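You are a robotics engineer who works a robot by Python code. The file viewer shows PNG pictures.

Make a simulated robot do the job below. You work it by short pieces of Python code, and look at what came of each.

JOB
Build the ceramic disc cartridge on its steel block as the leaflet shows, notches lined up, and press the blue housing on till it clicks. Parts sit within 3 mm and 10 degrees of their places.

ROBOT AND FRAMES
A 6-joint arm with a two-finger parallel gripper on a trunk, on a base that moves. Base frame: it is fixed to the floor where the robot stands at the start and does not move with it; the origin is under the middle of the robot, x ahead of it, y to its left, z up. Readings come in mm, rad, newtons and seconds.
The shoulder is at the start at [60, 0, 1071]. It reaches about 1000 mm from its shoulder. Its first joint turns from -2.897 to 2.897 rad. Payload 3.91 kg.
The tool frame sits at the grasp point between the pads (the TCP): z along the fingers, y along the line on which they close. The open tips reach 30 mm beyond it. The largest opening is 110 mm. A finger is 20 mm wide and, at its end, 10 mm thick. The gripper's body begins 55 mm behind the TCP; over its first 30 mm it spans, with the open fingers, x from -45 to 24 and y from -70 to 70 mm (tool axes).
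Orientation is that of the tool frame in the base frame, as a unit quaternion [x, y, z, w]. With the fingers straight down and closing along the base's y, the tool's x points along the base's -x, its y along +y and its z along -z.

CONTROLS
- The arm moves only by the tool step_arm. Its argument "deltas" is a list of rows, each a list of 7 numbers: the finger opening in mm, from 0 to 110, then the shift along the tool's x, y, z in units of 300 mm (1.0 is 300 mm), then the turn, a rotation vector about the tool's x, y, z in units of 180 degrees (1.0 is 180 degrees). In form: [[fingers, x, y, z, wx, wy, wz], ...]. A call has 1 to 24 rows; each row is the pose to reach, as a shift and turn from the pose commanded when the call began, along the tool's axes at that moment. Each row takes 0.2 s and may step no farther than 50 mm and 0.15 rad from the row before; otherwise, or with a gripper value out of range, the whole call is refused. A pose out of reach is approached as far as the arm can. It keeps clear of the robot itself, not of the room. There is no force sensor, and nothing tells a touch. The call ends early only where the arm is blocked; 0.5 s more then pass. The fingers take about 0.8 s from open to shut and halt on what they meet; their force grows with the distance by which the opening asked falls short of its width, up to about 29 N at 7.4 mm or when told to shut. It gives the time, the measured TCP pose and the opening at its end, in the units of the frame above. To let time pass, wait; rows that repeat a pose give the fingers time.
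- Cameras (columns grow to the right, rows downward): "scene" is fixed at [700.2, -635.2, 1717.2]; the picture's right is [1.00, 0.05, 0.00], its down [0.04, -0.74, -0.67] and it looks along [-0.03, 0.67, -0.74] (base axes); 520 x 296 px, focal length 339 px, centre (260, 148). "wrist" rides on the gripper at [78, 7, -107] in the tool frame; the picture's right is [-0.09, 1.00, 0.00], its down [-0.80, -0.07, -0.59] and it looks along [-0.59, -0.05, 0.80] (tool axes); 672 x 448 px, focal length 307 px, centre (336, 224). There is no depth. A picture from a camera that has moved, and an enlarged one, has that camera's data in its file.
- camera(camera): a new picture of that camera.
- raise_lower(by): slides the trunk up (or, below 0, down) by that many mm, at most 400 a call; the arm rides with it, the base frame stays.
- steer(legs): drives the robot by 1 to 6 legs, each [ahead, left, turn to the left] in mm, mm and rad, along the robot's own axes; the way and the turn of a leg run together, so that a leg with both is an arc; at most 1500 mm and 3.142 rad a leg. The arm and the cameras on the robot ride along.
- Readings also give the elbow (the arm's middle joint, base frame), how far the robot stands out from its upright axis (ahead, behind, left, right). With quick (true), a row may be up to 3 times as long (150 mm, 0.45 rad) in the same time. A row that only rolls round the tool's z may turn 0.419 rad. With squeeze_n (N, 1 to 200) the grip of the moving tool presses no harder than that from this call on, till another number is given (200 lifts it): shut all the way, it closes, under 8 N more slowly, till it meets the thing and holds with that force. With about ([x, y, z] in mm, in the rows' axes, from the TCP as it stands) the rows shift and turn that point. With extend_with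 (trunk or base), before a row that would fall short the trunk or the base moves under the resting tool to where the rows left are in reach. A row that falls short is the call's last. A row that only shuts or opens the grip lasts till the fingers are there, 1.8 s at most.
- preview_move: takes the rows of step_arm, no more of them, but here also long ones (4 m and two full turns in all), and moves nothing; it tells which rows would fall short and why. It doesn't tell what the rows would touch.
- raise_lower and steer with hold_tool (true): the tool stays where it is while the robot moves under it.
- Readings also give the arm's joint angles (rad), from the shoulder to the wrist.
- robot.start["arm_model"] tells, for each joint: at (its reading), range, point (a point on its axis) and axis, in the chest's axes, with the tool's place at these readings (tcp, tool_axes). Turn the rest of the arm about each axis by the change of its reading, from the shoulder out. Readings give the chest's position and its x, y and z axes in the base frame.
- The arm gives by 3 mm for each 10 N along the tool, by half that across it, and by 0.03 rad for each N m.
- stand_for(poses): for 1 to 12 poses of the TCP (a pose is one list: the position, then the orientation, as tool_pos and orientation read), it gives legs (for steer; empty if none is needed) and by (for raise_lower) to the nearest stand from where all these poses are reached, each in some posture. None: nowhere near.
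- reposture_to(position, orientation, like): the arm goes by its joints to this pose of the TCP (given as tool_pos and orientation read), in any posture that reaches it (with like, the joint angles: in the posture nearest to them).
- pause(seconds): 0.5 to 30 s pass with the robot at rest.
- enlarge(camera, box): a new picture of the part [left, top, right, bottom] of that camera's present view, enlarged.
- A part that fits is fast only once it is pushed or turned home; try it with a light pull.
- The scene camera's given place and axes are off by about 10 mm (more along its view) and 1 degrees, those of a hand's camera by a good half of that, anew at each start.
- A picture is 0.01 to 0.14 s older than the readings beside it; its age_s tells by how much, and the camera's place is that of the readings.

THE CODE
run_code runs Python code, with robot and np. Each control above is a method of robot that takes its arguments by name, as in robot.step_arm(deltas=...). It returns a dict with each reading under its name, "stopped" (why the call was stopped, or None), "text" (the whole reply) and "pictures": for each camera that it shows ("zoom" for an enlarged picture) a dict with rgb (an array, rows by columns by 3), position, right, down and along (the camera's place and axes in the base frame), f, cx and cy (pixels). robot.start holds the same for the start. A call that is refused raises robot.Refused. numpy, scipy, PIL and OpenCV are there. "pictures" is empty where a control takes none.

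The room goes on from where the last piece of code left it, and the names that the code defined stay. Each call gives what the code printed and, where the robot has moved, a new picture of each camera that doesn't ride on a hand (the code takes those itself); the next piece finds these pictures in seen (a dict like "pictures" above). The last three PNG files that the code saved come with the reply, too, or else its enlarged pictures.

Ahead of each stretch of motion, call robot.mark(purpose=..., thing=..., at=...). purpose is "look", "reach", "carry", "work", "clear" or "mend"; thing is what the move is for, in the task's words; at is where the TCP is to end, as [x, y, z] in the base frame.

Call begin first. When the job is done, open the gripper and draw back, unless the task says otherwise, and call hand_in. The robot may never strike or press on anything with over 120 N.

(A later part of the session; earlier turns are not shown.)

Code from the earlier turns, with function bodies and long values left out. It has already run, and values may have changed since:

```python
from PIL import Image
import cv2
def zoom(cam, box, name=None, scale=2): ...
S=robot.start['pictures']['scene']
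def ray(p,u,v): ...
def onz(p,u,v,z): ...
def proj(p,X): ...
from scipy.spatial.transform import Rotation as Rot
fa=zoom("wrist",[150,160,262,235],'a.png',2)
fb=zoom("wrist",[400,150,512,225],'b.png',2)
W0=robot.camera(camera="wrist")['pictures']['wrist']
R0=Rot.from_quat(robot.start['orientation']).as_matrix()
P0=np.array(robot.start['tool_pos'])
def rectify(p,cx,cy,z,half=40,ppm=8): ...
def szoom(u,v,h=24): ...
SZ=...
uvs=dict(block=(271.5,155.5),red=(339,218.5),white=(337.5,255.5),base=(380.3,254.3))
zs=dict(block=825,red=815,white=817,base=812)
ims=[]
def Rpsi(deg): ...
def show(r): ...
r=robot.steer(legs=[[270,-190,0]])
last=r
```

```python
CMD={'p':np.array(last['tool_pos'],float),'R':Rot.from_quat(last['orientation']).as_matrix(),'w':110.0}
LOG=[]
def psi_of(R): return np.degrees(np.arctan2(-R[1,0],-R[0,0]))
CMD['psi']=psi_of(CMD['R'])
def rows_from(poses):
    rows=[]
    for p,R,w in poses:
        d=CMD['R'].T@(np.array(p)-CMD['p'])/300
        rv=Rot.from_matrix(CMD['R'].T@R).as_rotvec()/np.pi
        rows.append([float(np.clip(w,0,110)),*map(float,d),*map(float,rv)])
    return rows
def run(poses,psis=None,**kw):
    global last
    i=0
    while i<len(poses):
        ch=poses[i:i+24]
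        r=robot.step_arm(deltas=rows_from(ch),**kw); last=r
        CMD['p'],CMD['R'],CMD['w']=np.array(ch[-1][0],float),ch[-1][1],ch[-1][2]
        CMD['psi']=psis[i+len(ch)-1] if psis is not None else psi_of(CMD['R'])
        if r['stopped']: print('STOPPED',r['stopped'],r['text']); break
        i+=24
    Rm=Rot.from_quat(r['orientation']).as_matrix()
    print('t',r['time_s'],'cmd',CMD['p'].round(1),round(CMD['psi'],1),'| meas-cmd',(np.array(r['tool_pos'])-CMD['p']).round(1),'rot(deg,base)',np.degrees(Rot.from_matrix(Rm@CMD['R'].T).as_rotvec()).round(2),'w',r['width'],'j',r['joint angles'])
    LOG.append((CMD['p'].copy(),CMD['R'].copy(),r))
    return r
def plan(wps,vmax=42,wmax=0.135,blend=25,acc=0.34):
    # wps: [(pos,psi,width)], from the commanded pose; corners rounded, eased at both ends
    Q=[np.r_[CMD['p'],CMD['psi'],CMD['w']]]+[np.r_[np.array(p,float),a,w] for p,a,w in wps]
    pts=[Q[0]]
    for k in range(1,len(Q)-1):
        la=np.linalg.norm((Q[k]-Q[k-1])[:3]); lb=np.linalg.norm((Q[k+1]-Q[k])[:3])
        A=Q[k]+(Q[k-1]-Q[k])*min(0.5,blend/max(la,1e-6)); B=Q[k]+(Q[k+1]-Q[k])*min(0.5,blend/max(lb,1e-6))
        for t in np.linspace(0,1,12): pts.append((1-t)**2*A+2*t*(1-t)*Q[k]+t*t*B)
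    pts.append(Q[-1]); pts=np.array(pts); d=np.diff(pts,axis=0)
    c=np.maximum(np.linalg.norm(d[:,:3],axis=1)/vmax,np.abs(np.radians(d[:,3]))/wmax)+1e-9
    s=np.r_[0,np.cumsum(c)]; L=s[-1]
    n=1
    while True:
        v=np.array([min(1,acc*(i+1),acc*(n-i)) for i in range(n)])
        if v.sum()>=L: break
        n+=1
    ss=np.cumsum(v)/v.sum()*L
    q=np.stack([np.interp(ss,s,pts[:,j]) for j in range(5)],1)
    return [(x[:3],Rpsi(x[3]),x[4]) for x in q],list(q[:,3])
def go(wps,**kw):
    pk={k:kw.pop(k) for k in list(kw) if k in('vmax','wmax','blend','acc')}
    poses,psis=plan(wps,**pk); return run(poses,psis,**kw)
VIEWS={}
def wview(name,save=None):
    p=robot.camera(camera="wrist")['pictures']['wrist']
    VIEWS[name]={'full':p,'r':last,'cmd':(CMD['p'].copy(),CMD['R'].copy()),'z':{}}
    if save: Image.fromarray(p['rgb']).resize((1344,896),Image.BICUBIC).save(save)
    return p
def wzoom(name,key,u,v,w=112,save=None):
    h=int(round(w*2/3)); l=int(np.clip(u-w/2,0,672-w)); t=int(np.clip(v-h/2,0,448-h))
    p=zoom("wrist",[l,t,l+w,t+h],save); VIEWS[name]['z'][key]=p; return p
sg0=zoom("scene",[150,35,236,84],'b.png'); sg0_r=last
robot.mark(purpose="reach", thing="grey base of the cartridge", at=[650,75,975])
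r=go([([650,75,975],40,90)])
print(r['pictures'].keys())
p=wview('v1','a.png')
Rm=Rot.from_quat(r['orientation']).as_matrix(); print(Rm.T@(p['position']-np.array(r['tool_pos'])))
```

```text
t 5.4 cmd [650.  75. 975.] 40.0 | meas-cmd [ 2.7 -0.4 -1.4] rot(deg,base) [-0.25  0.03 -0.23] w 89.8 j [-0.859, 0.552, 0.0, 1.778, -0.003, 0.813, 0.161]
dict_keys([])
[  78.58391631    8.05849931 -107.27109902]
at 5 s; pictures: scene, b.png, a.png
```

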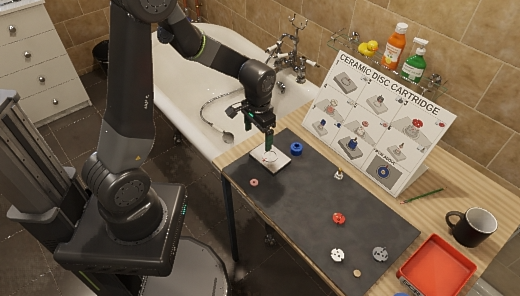

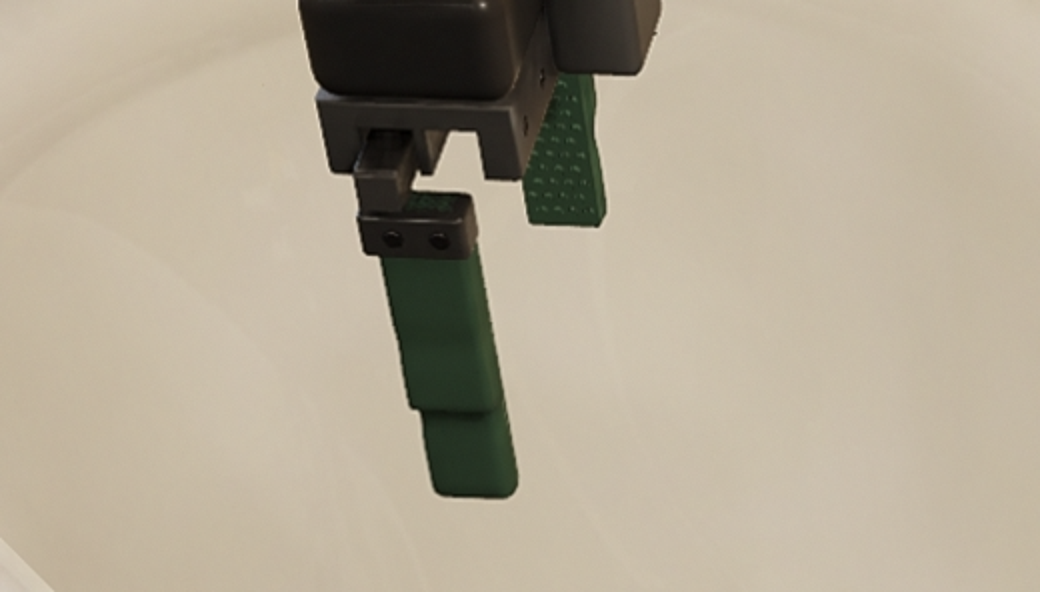

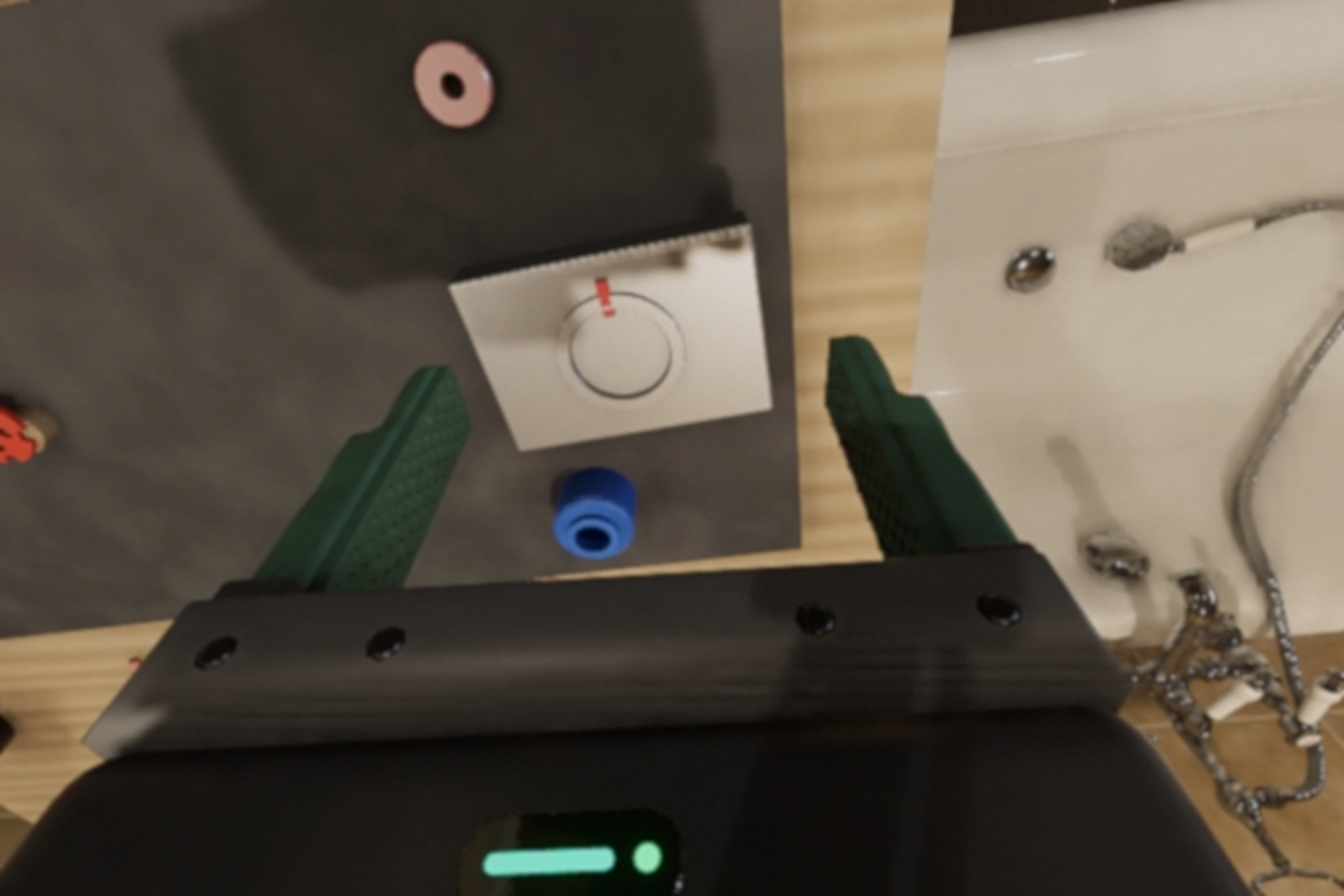

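```python
wzoom('v1','ring',310,170,112,'a.png')
wzoom('v1','block',305,168,200,'b.png')
wzoom('v1','pink',228,42,112)
wzoom('v1','blue',297,256,112,'c.png')
wzoom('v1','fl',220,200,112); wzoom('v1','fr',425,190,112)
for k,(u,v) in dict(c1=(226,143),c2=(375,113),c3=(386,204),c4=(260,225),m=(400,273)).items(): wzoom('v1',k,u,v,112)
wzoom('v1','red',20,216,112)
sg1=zoom("scene",[228,105,314,154]); sg1_r=last
print(r['text'])
print({k:v for k,v in VIEWS['v1']['full'].items() if k!='rgb'})
print({k:v for k,v in VIEWS['v1']['z']['red'].items() if k!='rgb'})
```

```text
time_s: 5.4
tool_pos: [652.7, 74.6, 973.6]
orientation: [-0.34, 0.94, -0.002, -0.001]
width: 89.8
joint angles: [-0.859, 0.552, 0.0, 1.778, -0.003, 0.813, 0.161]
elbow: [455.2, -52.4, 1463.9]
joints allow a turn about the tool's z of: [2.793, -3.142]
trunk travel left (down, up): [-486.0, 54.0]
robot x, y, heading: [274.1, -188.1, -0.005]
stands out: [432.0, 280.0, 371.0, 280.0]
chest position: [274.8, -190.6, 1070.8]
chest axes: [[1.0, -0.0054, -0.0006], [0.0054, 1.0, -0.001], [0.0006, 0.001, 1.0]]
{'position': array([ 587.2,   31. , 1081.1]), 'right': array([-0.5701,  0.8215, -0.0037]), 'down': array([0.6603, 0.4608, 0.5929]), 'along': array([ 0.4888,  0.3356, -0.8052]), 'f': 307.4, 'cx': 336.0, 'cy': 224.0, 'age_s': 0.092}
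{'position': array([ 587.2,   31. , 1081.1]), 'right': array([-0.5701,  0.8215, -0.0037]), 'down': array([0.6603, 0.4608, 0.5929]), 'along': array([ 0.4888,  0.3356, -0.8052]), 'f': 1836.3, 'cx': 2007.0, 'cy': 274.8, 'age_s': 0.092}
at 5 s; pictures: a.png, b.png, c.png
```

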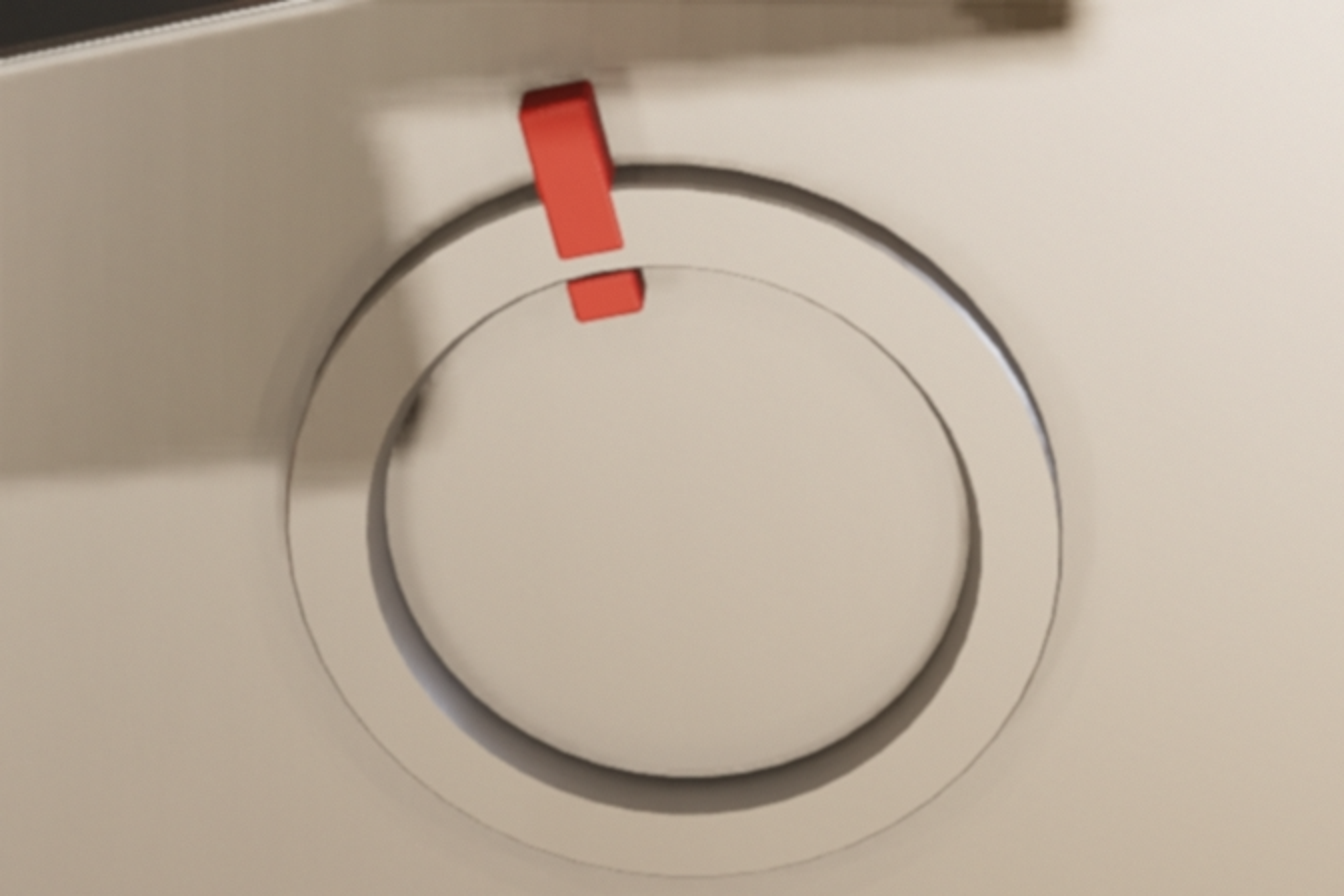

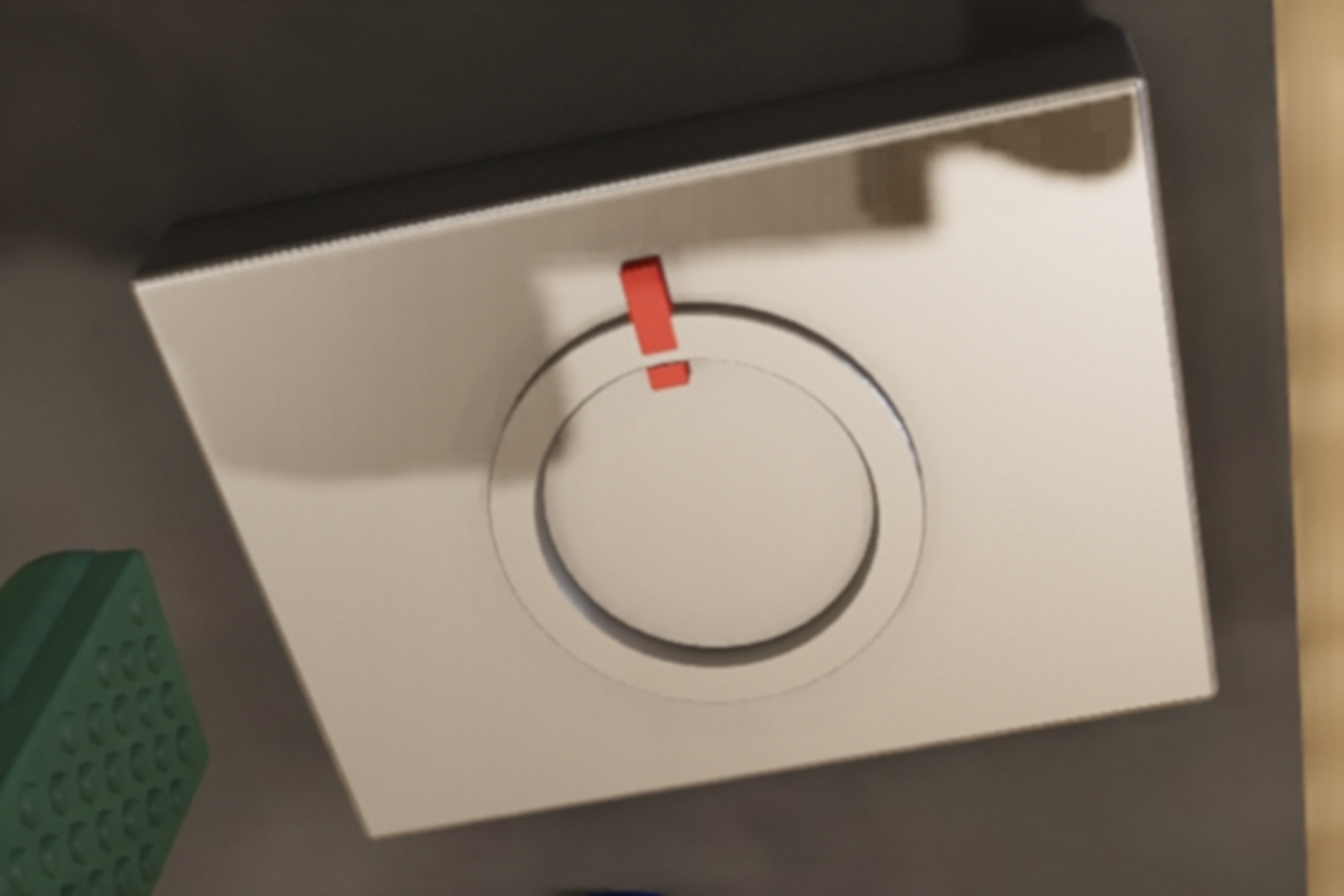

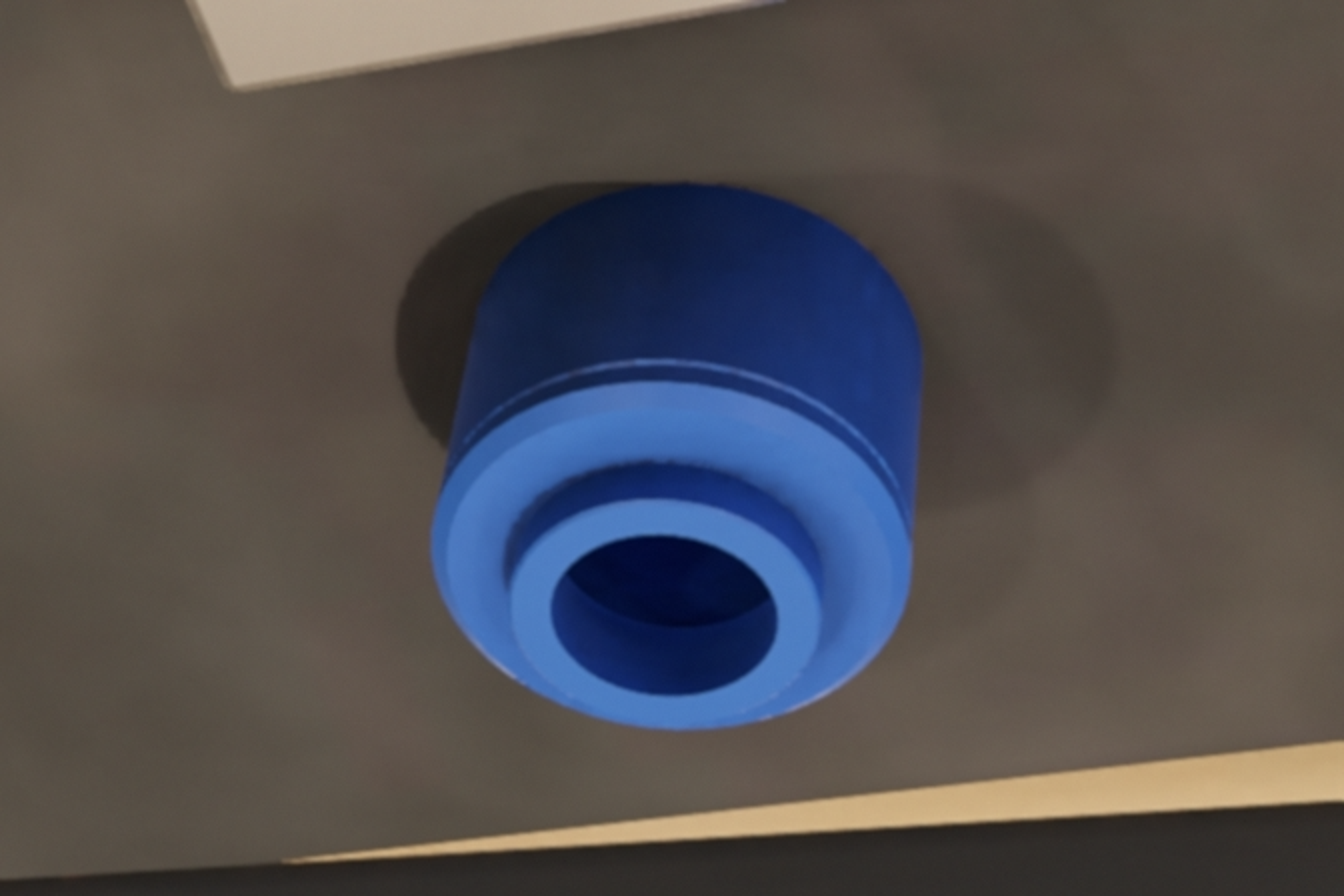

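```python
def tri(obs):
    A=np.zeros((3,3)); b=np.zeros(3); L=[]
    for p,u,v in obs:
        o,d=ray(p,u,v); d=d/np.linalg.norm(d); M=np.eye(3)-np.outer(d,d); A+=M; b+=M@o; L.append((o,M))
    X=np.linalg.solve(A,b); return X,[round(float(np.linalg.norm(M@(X-o))),2) for o,M in L]
Image.fromarray(SZ['block']['rgb']).resize((1040,592),Image.BICUBIC).save('a.png')
V=VIEWS['v1']
ims=[np.array(Image.fromarray(V['z'][k]['rgb'])) for k in ('fl','fr','pink','red')]
Image.fromarray(np.vstack([np.hstack(ims[:2]),np.hstack(ims[2:])])).save('b.png')
Image.fromarray(sg1['rgb']).resize((1040,592),Image.BICUBIC).save('c.png')
print(tri([(S,254,182.5),(V['full'],227,42.5)]))
print(tri([(S,296.3,146),(V['full'],296,269)]))
```

```text
(array([647.56394145, -10.54214484, 864.86247692]), [4.03, 4.03])
(array([779.47192579, 122.17666114, 883.07807989]), [10.37, 10.37])
at 5 s; pictures: a.png, b.png, c.png
```

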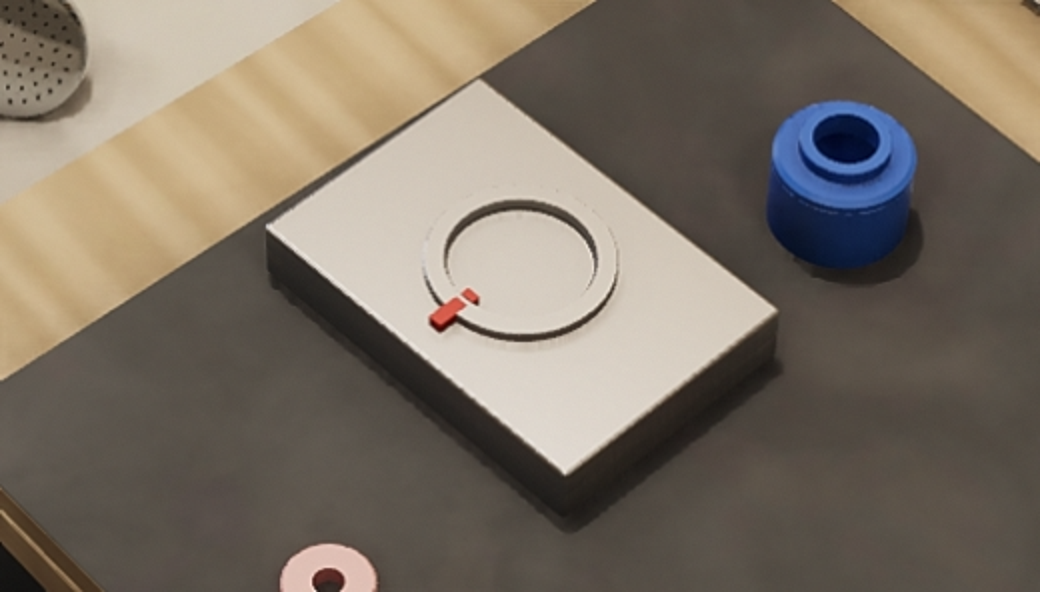

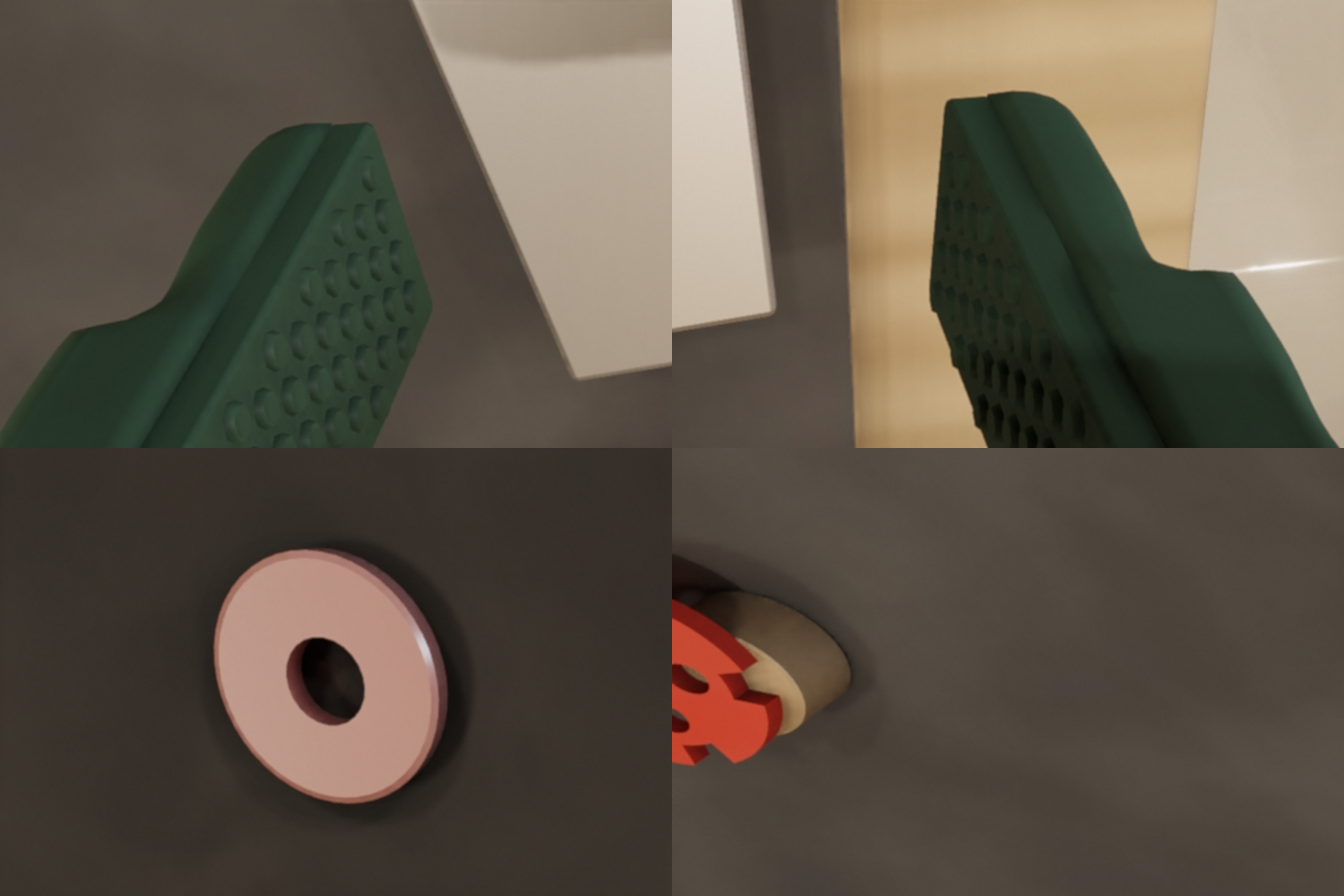

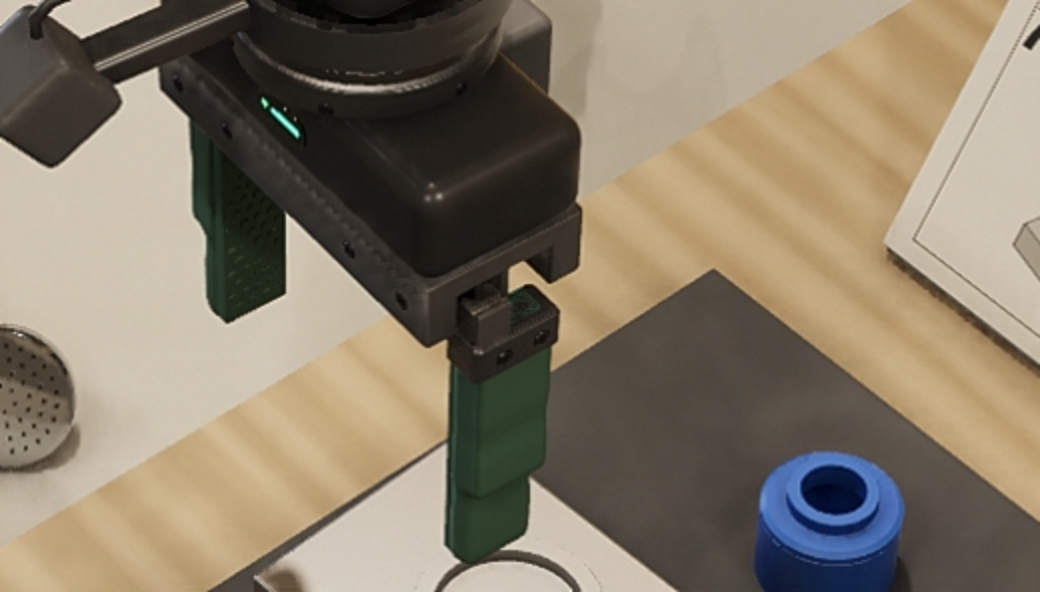

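```python
from scipy.optimize import least_squares
def Rcam(p):
    M=np.array([p['right'],p['down'],p['along']],float).T
    U,_,Vt=np.linalg.svd(M); return U@Vt
VIEWS['v0']={'full':W0,'r':robot.start,'z':{'fl':fa,'fr':fb}}
def toolpose(r): return np.array(r['tool_pos'],float),Rot.from_quat(r['orientation']).as_matrix()
for n in('v0','v1'):
    P,R=toolpose(VIEWS[n]['r']); print(n,(R.T@(VIEWS[n]['full']['position']-P)).round(2), np.degrees(Rot.from_matrix(R.T@Rcam(VIEWS[n]['full'])).as_rotvec()).round(3))
RN=Rot.from_matrix([toolpose(VIEWS[n]['r'])[1].T@Rcam(VIEWS[n]['full']) for n in('v0','v1')]).mean().as_matrix()
TN=np.array([78.,7.4,-107.4])
def nrm(p,u,v): return np.array([(u-p['cx'])/p['f'],(v-p['cy'])/p['f']])
V=VIEWS['v1']['z']
obsS=[('c_left',SZ['block'],266/2,227/2),('c_back',SZ['block'],481/2,79/2),('c_right',SZ['block'],779/2,311/2),('c_front',SZ['block'],567/2,474/2),('blue',SZ['block'],846/2,138/2),('pink',SZ['block'],328/2,580/2)]
obsW=[('c_left',V['block'],1145/2,80/2),('c_back',V['block'],1217/2,692/2),('c_right',V['block'],371/2,838/2),('c_front',V['block'],133/2,286/2),('blue',V['blue'],665/2,614/2),('pink',V['pink'],325,233)]
fingW=[((10,-54.9),fa,729/2,281/2),((-10,-54.9),fa,863/2,650/2),((10,54.9),fb,371/2,208/2),((-10,54.9),fb,326/2,612/2),((10,-44.9),V['fl'],372,122),((-10,-44.9),V['fl'],433,305),((10,44.9),V['fr'],274,100),((-10,44.9),V['fr'],257,302)]
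fingS=[((10,44.9),sg1_r,sg1,227/2,324/2),((-10,44.9),sg1_r,sg1,285/2,293/2),((10,54.9),sg0_r,sg0,530/2,224/2),((-10,54.9),sg0_r,sg0,600/2,227/2)]
names=[o[0] for o in obsS]
X0=np.array([tri([(a_[1],a_[2],a_[3]),(b_[1],b_[2],b_[3])])[0] for a_,b_ in zip(obsS,obsW)])
def pn(o,R,X): x=R.T@(X-o); return x[:2]/x[2]
def res(x):
    so=S['position']+x[0:3]; sR=Rcam(S)@Rot.from_rotvec(x[3:6]).as_matrix()
    wt=TN+x[6:9]; wR=RN@Rot.from_rotvec(x[9:12]).as_matrix(); e=x[12]
    X=x[13:].reshape(-1,3); out=[x[0:3]/10,x[3:6]/0.017,x[6:9]/6,x[9:12]/0.01,[(e-0.4)/0.5]]
    P,R=toolpose(VIEWS['v1']['r'])
    for i,(n,p,u,v) in enumerate(obsS): out.append((pn(so,sR,X[i])-nrm(p,u,v))/0.0004)
    for i,(n,p,u,v) in enumerate(obsW): out.append((pn(P+R@wt,R@wR,X[i])-nrm(p,u,v))/0.0012)
    for (fx,fy),p,u,v in fingW: out.append((pn(wt,wR,np.array([fx,fy+np.sign(fy)*e,30]))-nrm(p,u,v))/0.0015)
    for (fx,fy),r_,p,u,v in fingS:
        P2,R2=toolpose(r_); out.append((pn(so,sR,P2+R2@np.array([fx,fy+np.sign(fy)*e,30]))-nrm(p,u,v))/0.0012)
    out.append((X[1:4,2]-X[0,2])/0.2)
    return np.concatenate(out)
sol=least_squares(res,np.r_[np.zeros(13),X0.ravel()],x_scale='jac')
x=sol.x; sd=np.sqrt(np.diag(np.linalg.inv(sol.jac.T@sol.jac)))
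print('scene',x[:3].round(1),np.degrees(x[3:6]).round(2),'wrist',x[6:9].round(2),np.degrees(x[9:12]).round(2),'e',x[12].round(2)); print(sd[:13].round(3))
X=x[13:].reshape(-1,3)
for n,q,s in zip(names,X,sd[13:].reshape(-1,3)): print(n,q.round(1),s.round(1))
print([np.linalg.norm(X[i]-X[(i+1)%4]).round(1) for i in range(4)]); print(sol.fun.round(1))
```

```text
v0 [  77.5     8.48 -107.62] [-27.658 -30.126  91.511]
v1 [  78.58    8.06 -107.27] [-27.641 -30.201  91.446]
scene [  6.9 -12.2   4.1] [-0.7  -0.74 -0.53] wrist [ 5.39  7.23 -4.47] [-0.08  0.29 -0.44] e 2.91
[6.102e+00 5.028e+00 6.466e+00 6.000e-03 6.000e-03 3.000e-03 9.000e-01
 1.271e+00 1.092e+00 6.000e-03 7.000e-03 2.000e-03 3.160e-01]
c_left [619.3  96.1 852.4] [0.7 0.8 1.9]
c_back [676.1 155.5 852.4] [1.  1.3 1.9]
c_right [763.   74.1 852.5] [1.4 1.  1.9]
c_front [706.6  14.3 852.4] [1.1 0.8 1.9]
blue [780.2 126.  866.8] [1.5 1.2 2. ]
pink [644.7 -15.1 839.9] [0.8 0.8 1.9]
[np.float64(82.2), np.float64(119.1), np.float64(82.3), np.float64(119.6)]
[ 0.7 -1.2  0.4 -0.7 -0.8 -0.5  0.9  1.2 -0.7 -0.1  0.5 -0.8  5.   0.1
 -0.6 -1.   0.3  0.9 -0.3  0.1  0.1 -0.1  0.2 -0.4  0.1 -0.2 -0.2 -0.2
  0.7  0.2 -0.8  0.1 -0.   0.1  0.1 -0.1  0.2 -3.6 -0.3 -3.   0.5  3.8
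  0.3  3.3 -0.5  3.9 -0.8  4.   1.  -4.4  0.5 -3.7 -0.8  0.4  0.5  1.1
  0.3 -0.5  0.1  0.1 -0.  -0.1  0.2  0.1]
at 5 s; pictures: none, as the robot has not moved
```

```python
def corr(p,dt,dr,world=True):
    q=dict(p); R=Rcam(p)@Rot.from_rotvec(dr).as_matrix()
    q['position']=np.array(p['position'])+dt; q['right'],q['down'],q['along']=R.T; return q
c1=corr(sg1,x[:3],x[3:6]); c0=corr(sg0,x[:3],x[3:6])
zt=sg1_r['tool_pos'][2]-30
pts=[onz(c1,u/2,v/2,zt) for u,v in[(227,324),(285,293),(207,305),(447,545),(467,562),(529,533)]]
P,R=toolpose(sg1_r); print(np.array([R.T@(q-P) for q in pts]).round(1))
zt=sg0_r['tool_pos'][2]-30
pts=[onz(c0,u/2,v/2,zt) for u,v in[(530,224),(600,227),(436,497),(514,499)]]
P,R=toolpose(sg0_r); print(np.array([R.T@(q-P) for q in pts]).round(1))
A=np.vstack([W0['rgb'][140:380],VIEWS['v1']['full']['rgb'][140:380]])
Image.fromarray(A).resize((1344,960),Image.BICUBIC).save('a.png')
p=robot.camera(camera="wrist")['pictures']['wrist']; print(np.abs(p['rgb'].astype(int)-VIEWS['v1']['full']['rgb']).mean())
```

```text
[[ 10.   48.7  29.9]
 [ -9.   49.   29.8]
 [ 10.3  57.6  29.9]
 [  9.5 -48.1  30.2]
 [  8.8 -55.6  30.2]
 [ -9.7 -57.2  30.1]]
[[  9.4  58.   30. ]
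 [ -9.8  57.7  30. ]
 [  9.1 -63.8  30. ]
 [-10.7 -63.4  30. ]]
2.8415211787840136
at 5 s; pictures: a.png
```

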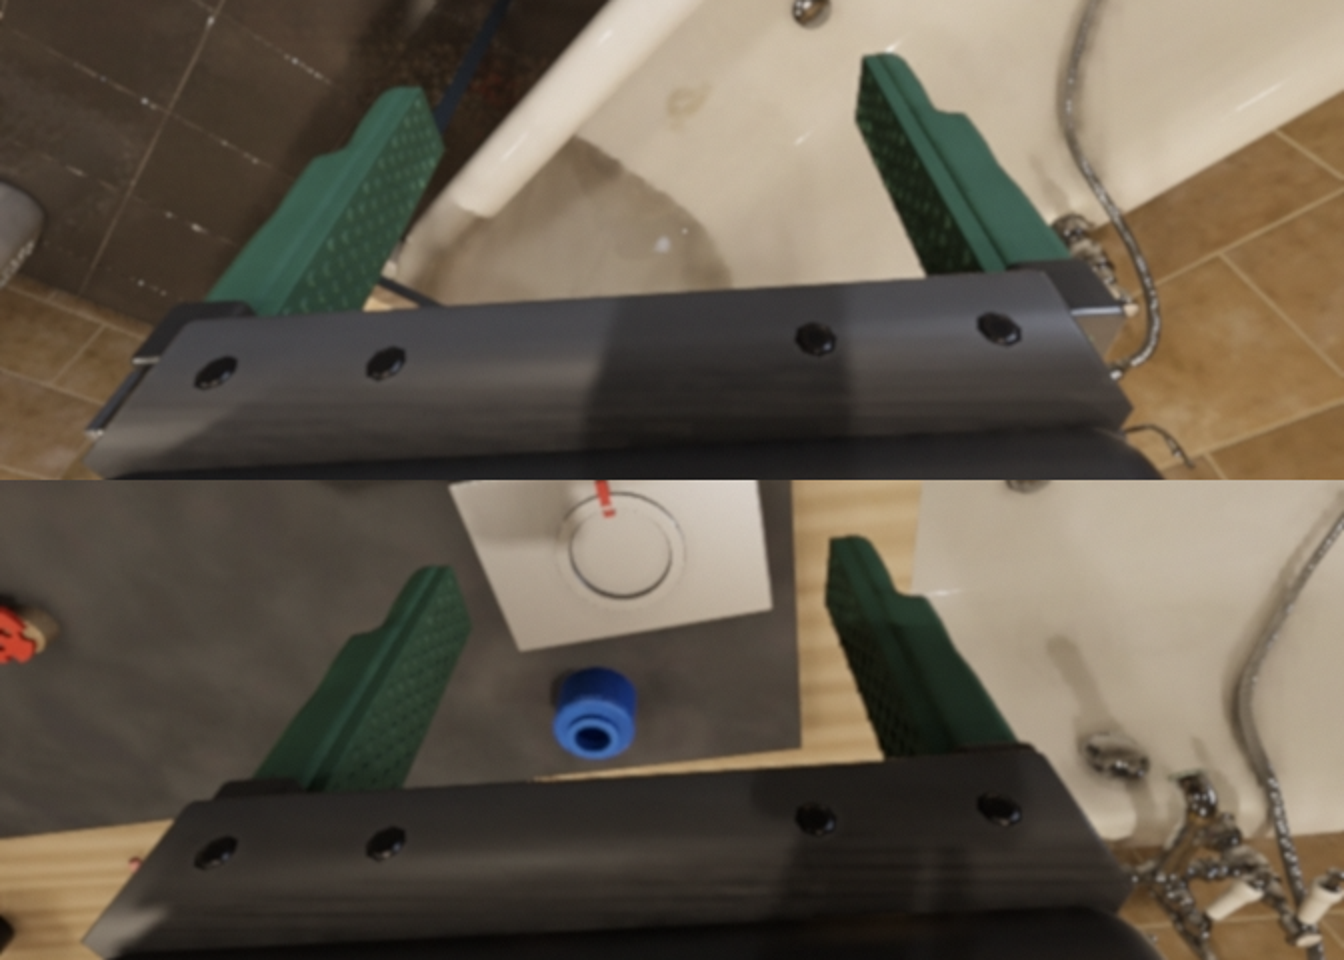

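```python
fingS=[((10,44.9),sg1_r,sg1,227/2,324/2),((-10,44.9),sg1_r,sg1,286/2,293/2),((10,-44.9),sg1_r,sg1,446/2,546/2),((10,54.9),sg0_r,sg0,528/2,224/2),((-10,54.9),sg0_r,sg0,601/2,227/2)]
def res(x):
    so=S['position']+x[0:3]; sR=Rcam(S)@Rot.from_rotvec(x[3:6]).as_matrix()
    wt=TN+x[6:9]; wR=RN@Rot.from_rotvec(x[9:12]).as_matrix(); E={54.9:x[12],44.9:x[13]}
    X=x[14:].reshape(-1,3); out=[x[0:3]/10,x[3:6]/0.017,x[6:9]/6,x[9:12]/0.01,(x[12:14]-0.4)/5]
    P,R=toolpose(VIEWS['v1']['r'])
    for i,(n,p,u,v) in enumerate(obsS): out.append((pn(so,sR,X[i])-nrm(p,u,v))/0.0004)
    for i,(n,p,u,v) in enumerate(obsW): out.append((pn(P+R@wt,R@wR,X[i])-nrm(p,u,v))/0.0012)
    for (fx,fy),p,u,v in fingW: out.append((pn(wt,wR,np.array([fx,fy+np.sign(fy)*E[abs(fy)],30]))-nrm(p,u,v))/0.0015)
    for (fx,fy),r_,p,u,v in fingS:
        P2,R2=toolpose(r_); out.append((pn(so,sR,P2+R2@np.array([fx,fy+np.sign(fy)*E[abs(fy)],30]))-nrm(p,u,v))/0.0007)
    out.append((X[1:4,2]-X[0,2])/0.2)
    return np.concatenate(out)
sol=least_squares(res,np.r_[np.zeros(14),X0.ravel()],x_scale='jac')
x=sol.x; sd=np.sqrt(np.diag(np.linalg.inv(sol.jac.T@sol.jac)))
print('scene',x[:3].round(1),np.degrees(x[3:6]).round(2),'wrist',x[6:9].round(2),np.degrees(x[9:12]).round(2),'e',x[12:14].round(2)); print(sd[:14].round(3))
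X=x[14:].reshape(-1,3)
for n,q,s in zip(names,X,sd[14:].reshape(-1,3)): print(n,q.round(1),s.round(1))
print([np.linalg.norm(X[i]-X[(i+1)%4]).round(1) for i in range(4)]); print(sol.fun.round(1))
SC=corr(S,x[:3],x[3:6]); xs1=x.copy()
print({n:onz(SC,*uv,z).round(1).tolist() for n,(uv,z) in dict(stem=((339,177),836),red=((339,218.5),847),white=((337.5,255.5),849),base=((380.3,254.3),845),puck=((357,273),843)).items()})
```

```text
scene [  5.4 -11.8   3.9] [-0.71 -0.65 -0.64] wrist [ 5.32  6.97 -3.55] [-0.21  0.36 -0.43] e [1.77 3.64]
[5.916e+00 3.535e+00 5.991e+00 5.000e-03 6.000e-03 2.000e-03 7.800e-01
 1.275e+00 1.007e+00 5.000e-03 7.000e-03 2.000e-03 3.500e-01 2.940e-01]
c_left [619.7  96.4 852.1] [0.6 0.7 1.4]
c_back [676.4 155.8 852.1] [0.8 1.2 1.4]
c_right [763.3  74.6 852.1] [1.  1.  1.4]
c_front [706.9  14.7 852.1] [0.7 0.8 1.3]
blue [780.5 126.4 866.6] [1.2 1.2 1.6]
pink [645.2 -14.6 839.3] [0.6 0.8 1.3]
[np.float64(82.2), np.float64(119.0), np.float64(82.3), np.float64(119.4)]
[ 0.5 -1.2  0.4 -0.7 -0.7 -0.7  0.9  1.2 -0.6 -0.4  0.6 -0.8  0.3  0.6
  0.2 -0.7 -0.9  0.3  0.8 -0.1 -0.   0.  -0.2  0.3 -0.2  0.1 -0.2 -0.3
 -0.2  0.7  0.3 -0.7  0.   0.   0.1  0.3 -0.   0.1 -0.3 -0.7  0.3  0.5
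  0.1  0.5 -0.2 -0.2 -0.2 -0.7  0.3  1.3 -0.1  0.1  0.2 -0.9 -0.1  0.1
  0.9 -0.1 -0.1  0.2 -0.2  0.1 -0.2 -0.  -0.1  0.2  0. ]
{'stem': [917.9, 25.0, 836.0], 'red': [901.8, -134.2, 847.0], 'white': [887.3, -248.3, 849.0], 'base': [1003.7, -235.8, 845.0], 'puck': [935.1, -290.3, 843.0]}
at 5 s; pictures: none, as the robot has not moved
```

```python
robot.mark(purpose="reach", thing="grey base of the cartridge", at=[1004,-236,866])
r=go([([1002,-236,915],94,60)])
p=wview('v2','a.png')
P,R=toolpose(r); print((R.T@(p['position']-P)).round(2), np.degrees(Rot.from_matrix(R.T@Rcam(p)).as_rotvec()).round(3))
```

```text
t 9.1 cmd [1002. -236.  915.] 94.0 | meas-cmd [ 2.4 -3.5 -0.5] rot(deg,base) [0.16 0.01 0.13] w 60.8 j [-0.031, 1.091, 0.0, 0.902, 0.002, 1.145, -1.616]
[  76.98    8.48 -107.62] [-27.519 -30.166  91.68 ]
at 9 s; pictures: scene, a.png
```

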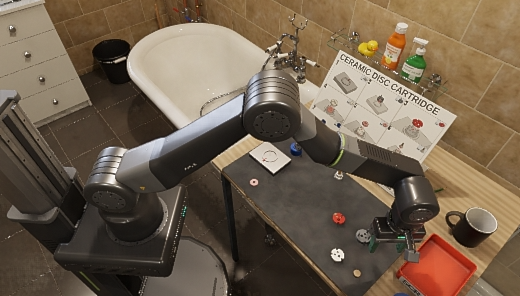

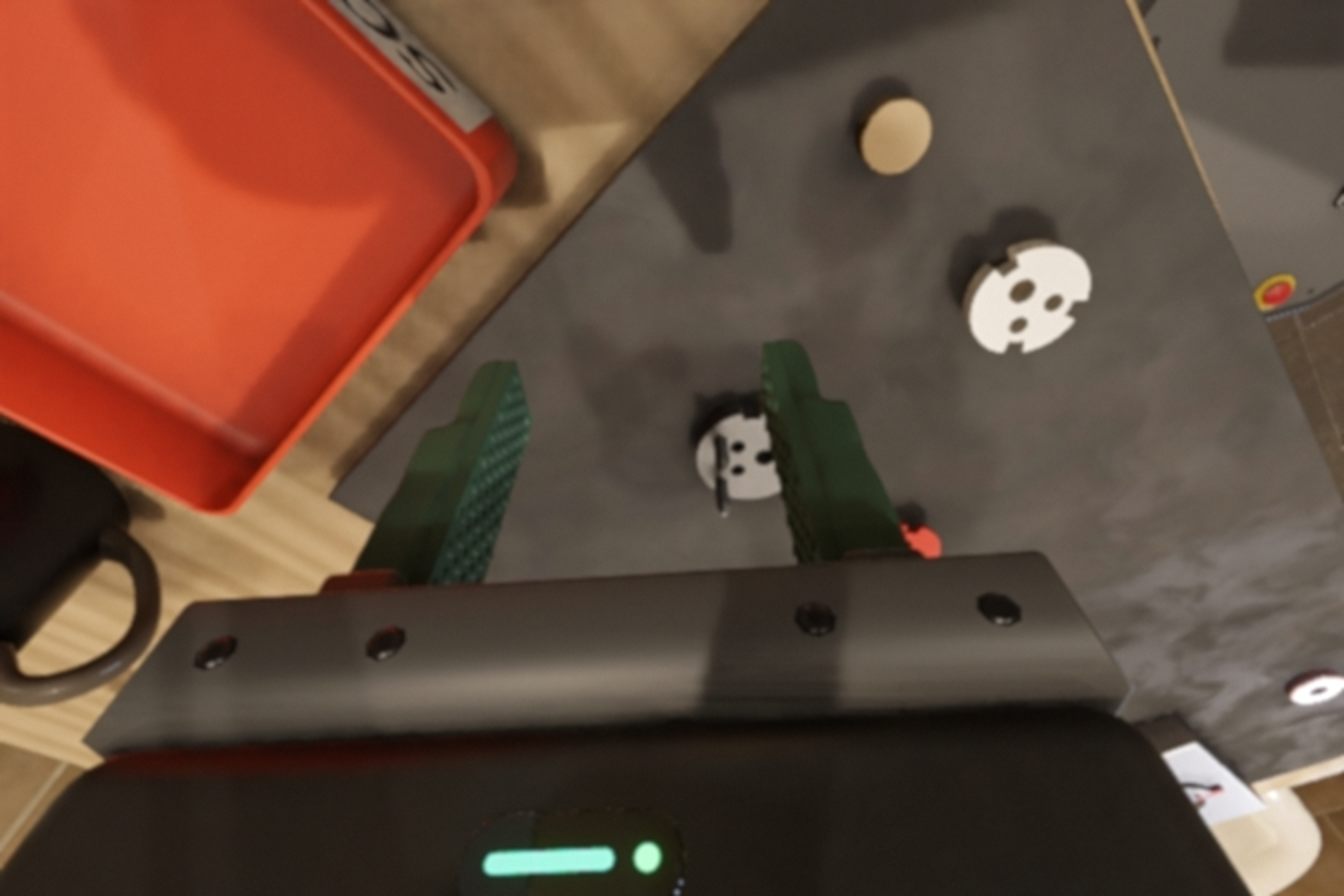

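```python
r=robot.pause(seconds=0.5); last=r; show(r)
p=wview('v2')
print({k:v for k,v in p.items() if k!='rgb'})
wzoom('v2','base',370,228,112,'a.png'); wzoom('v2','white',514,148,112); wzoom('v2','puck',447,67,112); wzoom('v2','fl',255,200,112); wzoom('v2','fr',390,190,112); wzoom('v2','pink',640,343,112); wzoom('v2','mc',168,247,112)
sg2=zoom("scene",[345,225,431,274],'b.png'); sg2_r=last
V2=VIEWS['v2']['z']
ims=[V2[k]['rgb'] for k in ('fl','fr','white','pink')]
Image.fromarray(np.vstack([np.hstack(ims[:2]),np.hstack(ims[2:])])).save('c.png')
def wc(p,xx): return corr(p,Rcam(p)@RN.T@xx[6:9],xx[9:12])
pc=wc(p,xs1)
for n,uv,suv in [('base',(370,228),(380.3,254.3)),('white',(515,149),(337.5,255.5)),('puck',(448,68),(357,273)),('pink',(659,345),(254,182.5))]:
    print(n,tri([(pc,*uv),(SC,*suv)]), onz(pc,*uv,845).round(1))
```

```text
{'stopped': None, 'time_s': 9.6, 'tool_pos': [1004.4, -239.4, 914.5], 'orientation': [0.732, -0.681, -0.001, -0.001], 'width': 60.8, 'joint angles': [-0.031, 1.091, 0.0, 0.904, 0.002, 1.143, -1.616], 'robot x, y, heading': [274.1, -188.1, -0.005], 'chest position': [275.0, -192.1, 1070.0]}
{'position': array([1001.5, -317. , 1022. ]), 'right': array([-9.999e-01,  1.930e-02, -2.000e-04]), 'down': array([0.0154, 0.8029, 0.596 ]), 'along': array([ 0.0116,  0.5958, -0.803 ]), 'f': 307.4, 'cx': 336.0, 'cy': 224.0, 'age_s': 0.1}
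base (array([ 978.92648487, -268.94773208,  939.10469081]), [11.37, 11.37]) [ 971.  -183.8  845. ]
white (array([ 887.32546511, -247.50520738,  849.20081037]), [0.83, 0.83]) [ 884.5 -244.8  845. ]
puck (array([ 935.04791443, -290.45272913,  843.38772467]), [0.02, 0.02]) [ 935.6 -290.8  845. ]
pink (array([645.03485158, -13.28939013, 835.79246116]), [0.63, 0.63]) [661.7 -27.3 845. ]
at 10 s; pictures: scene, a.png, b.png, c.png
```

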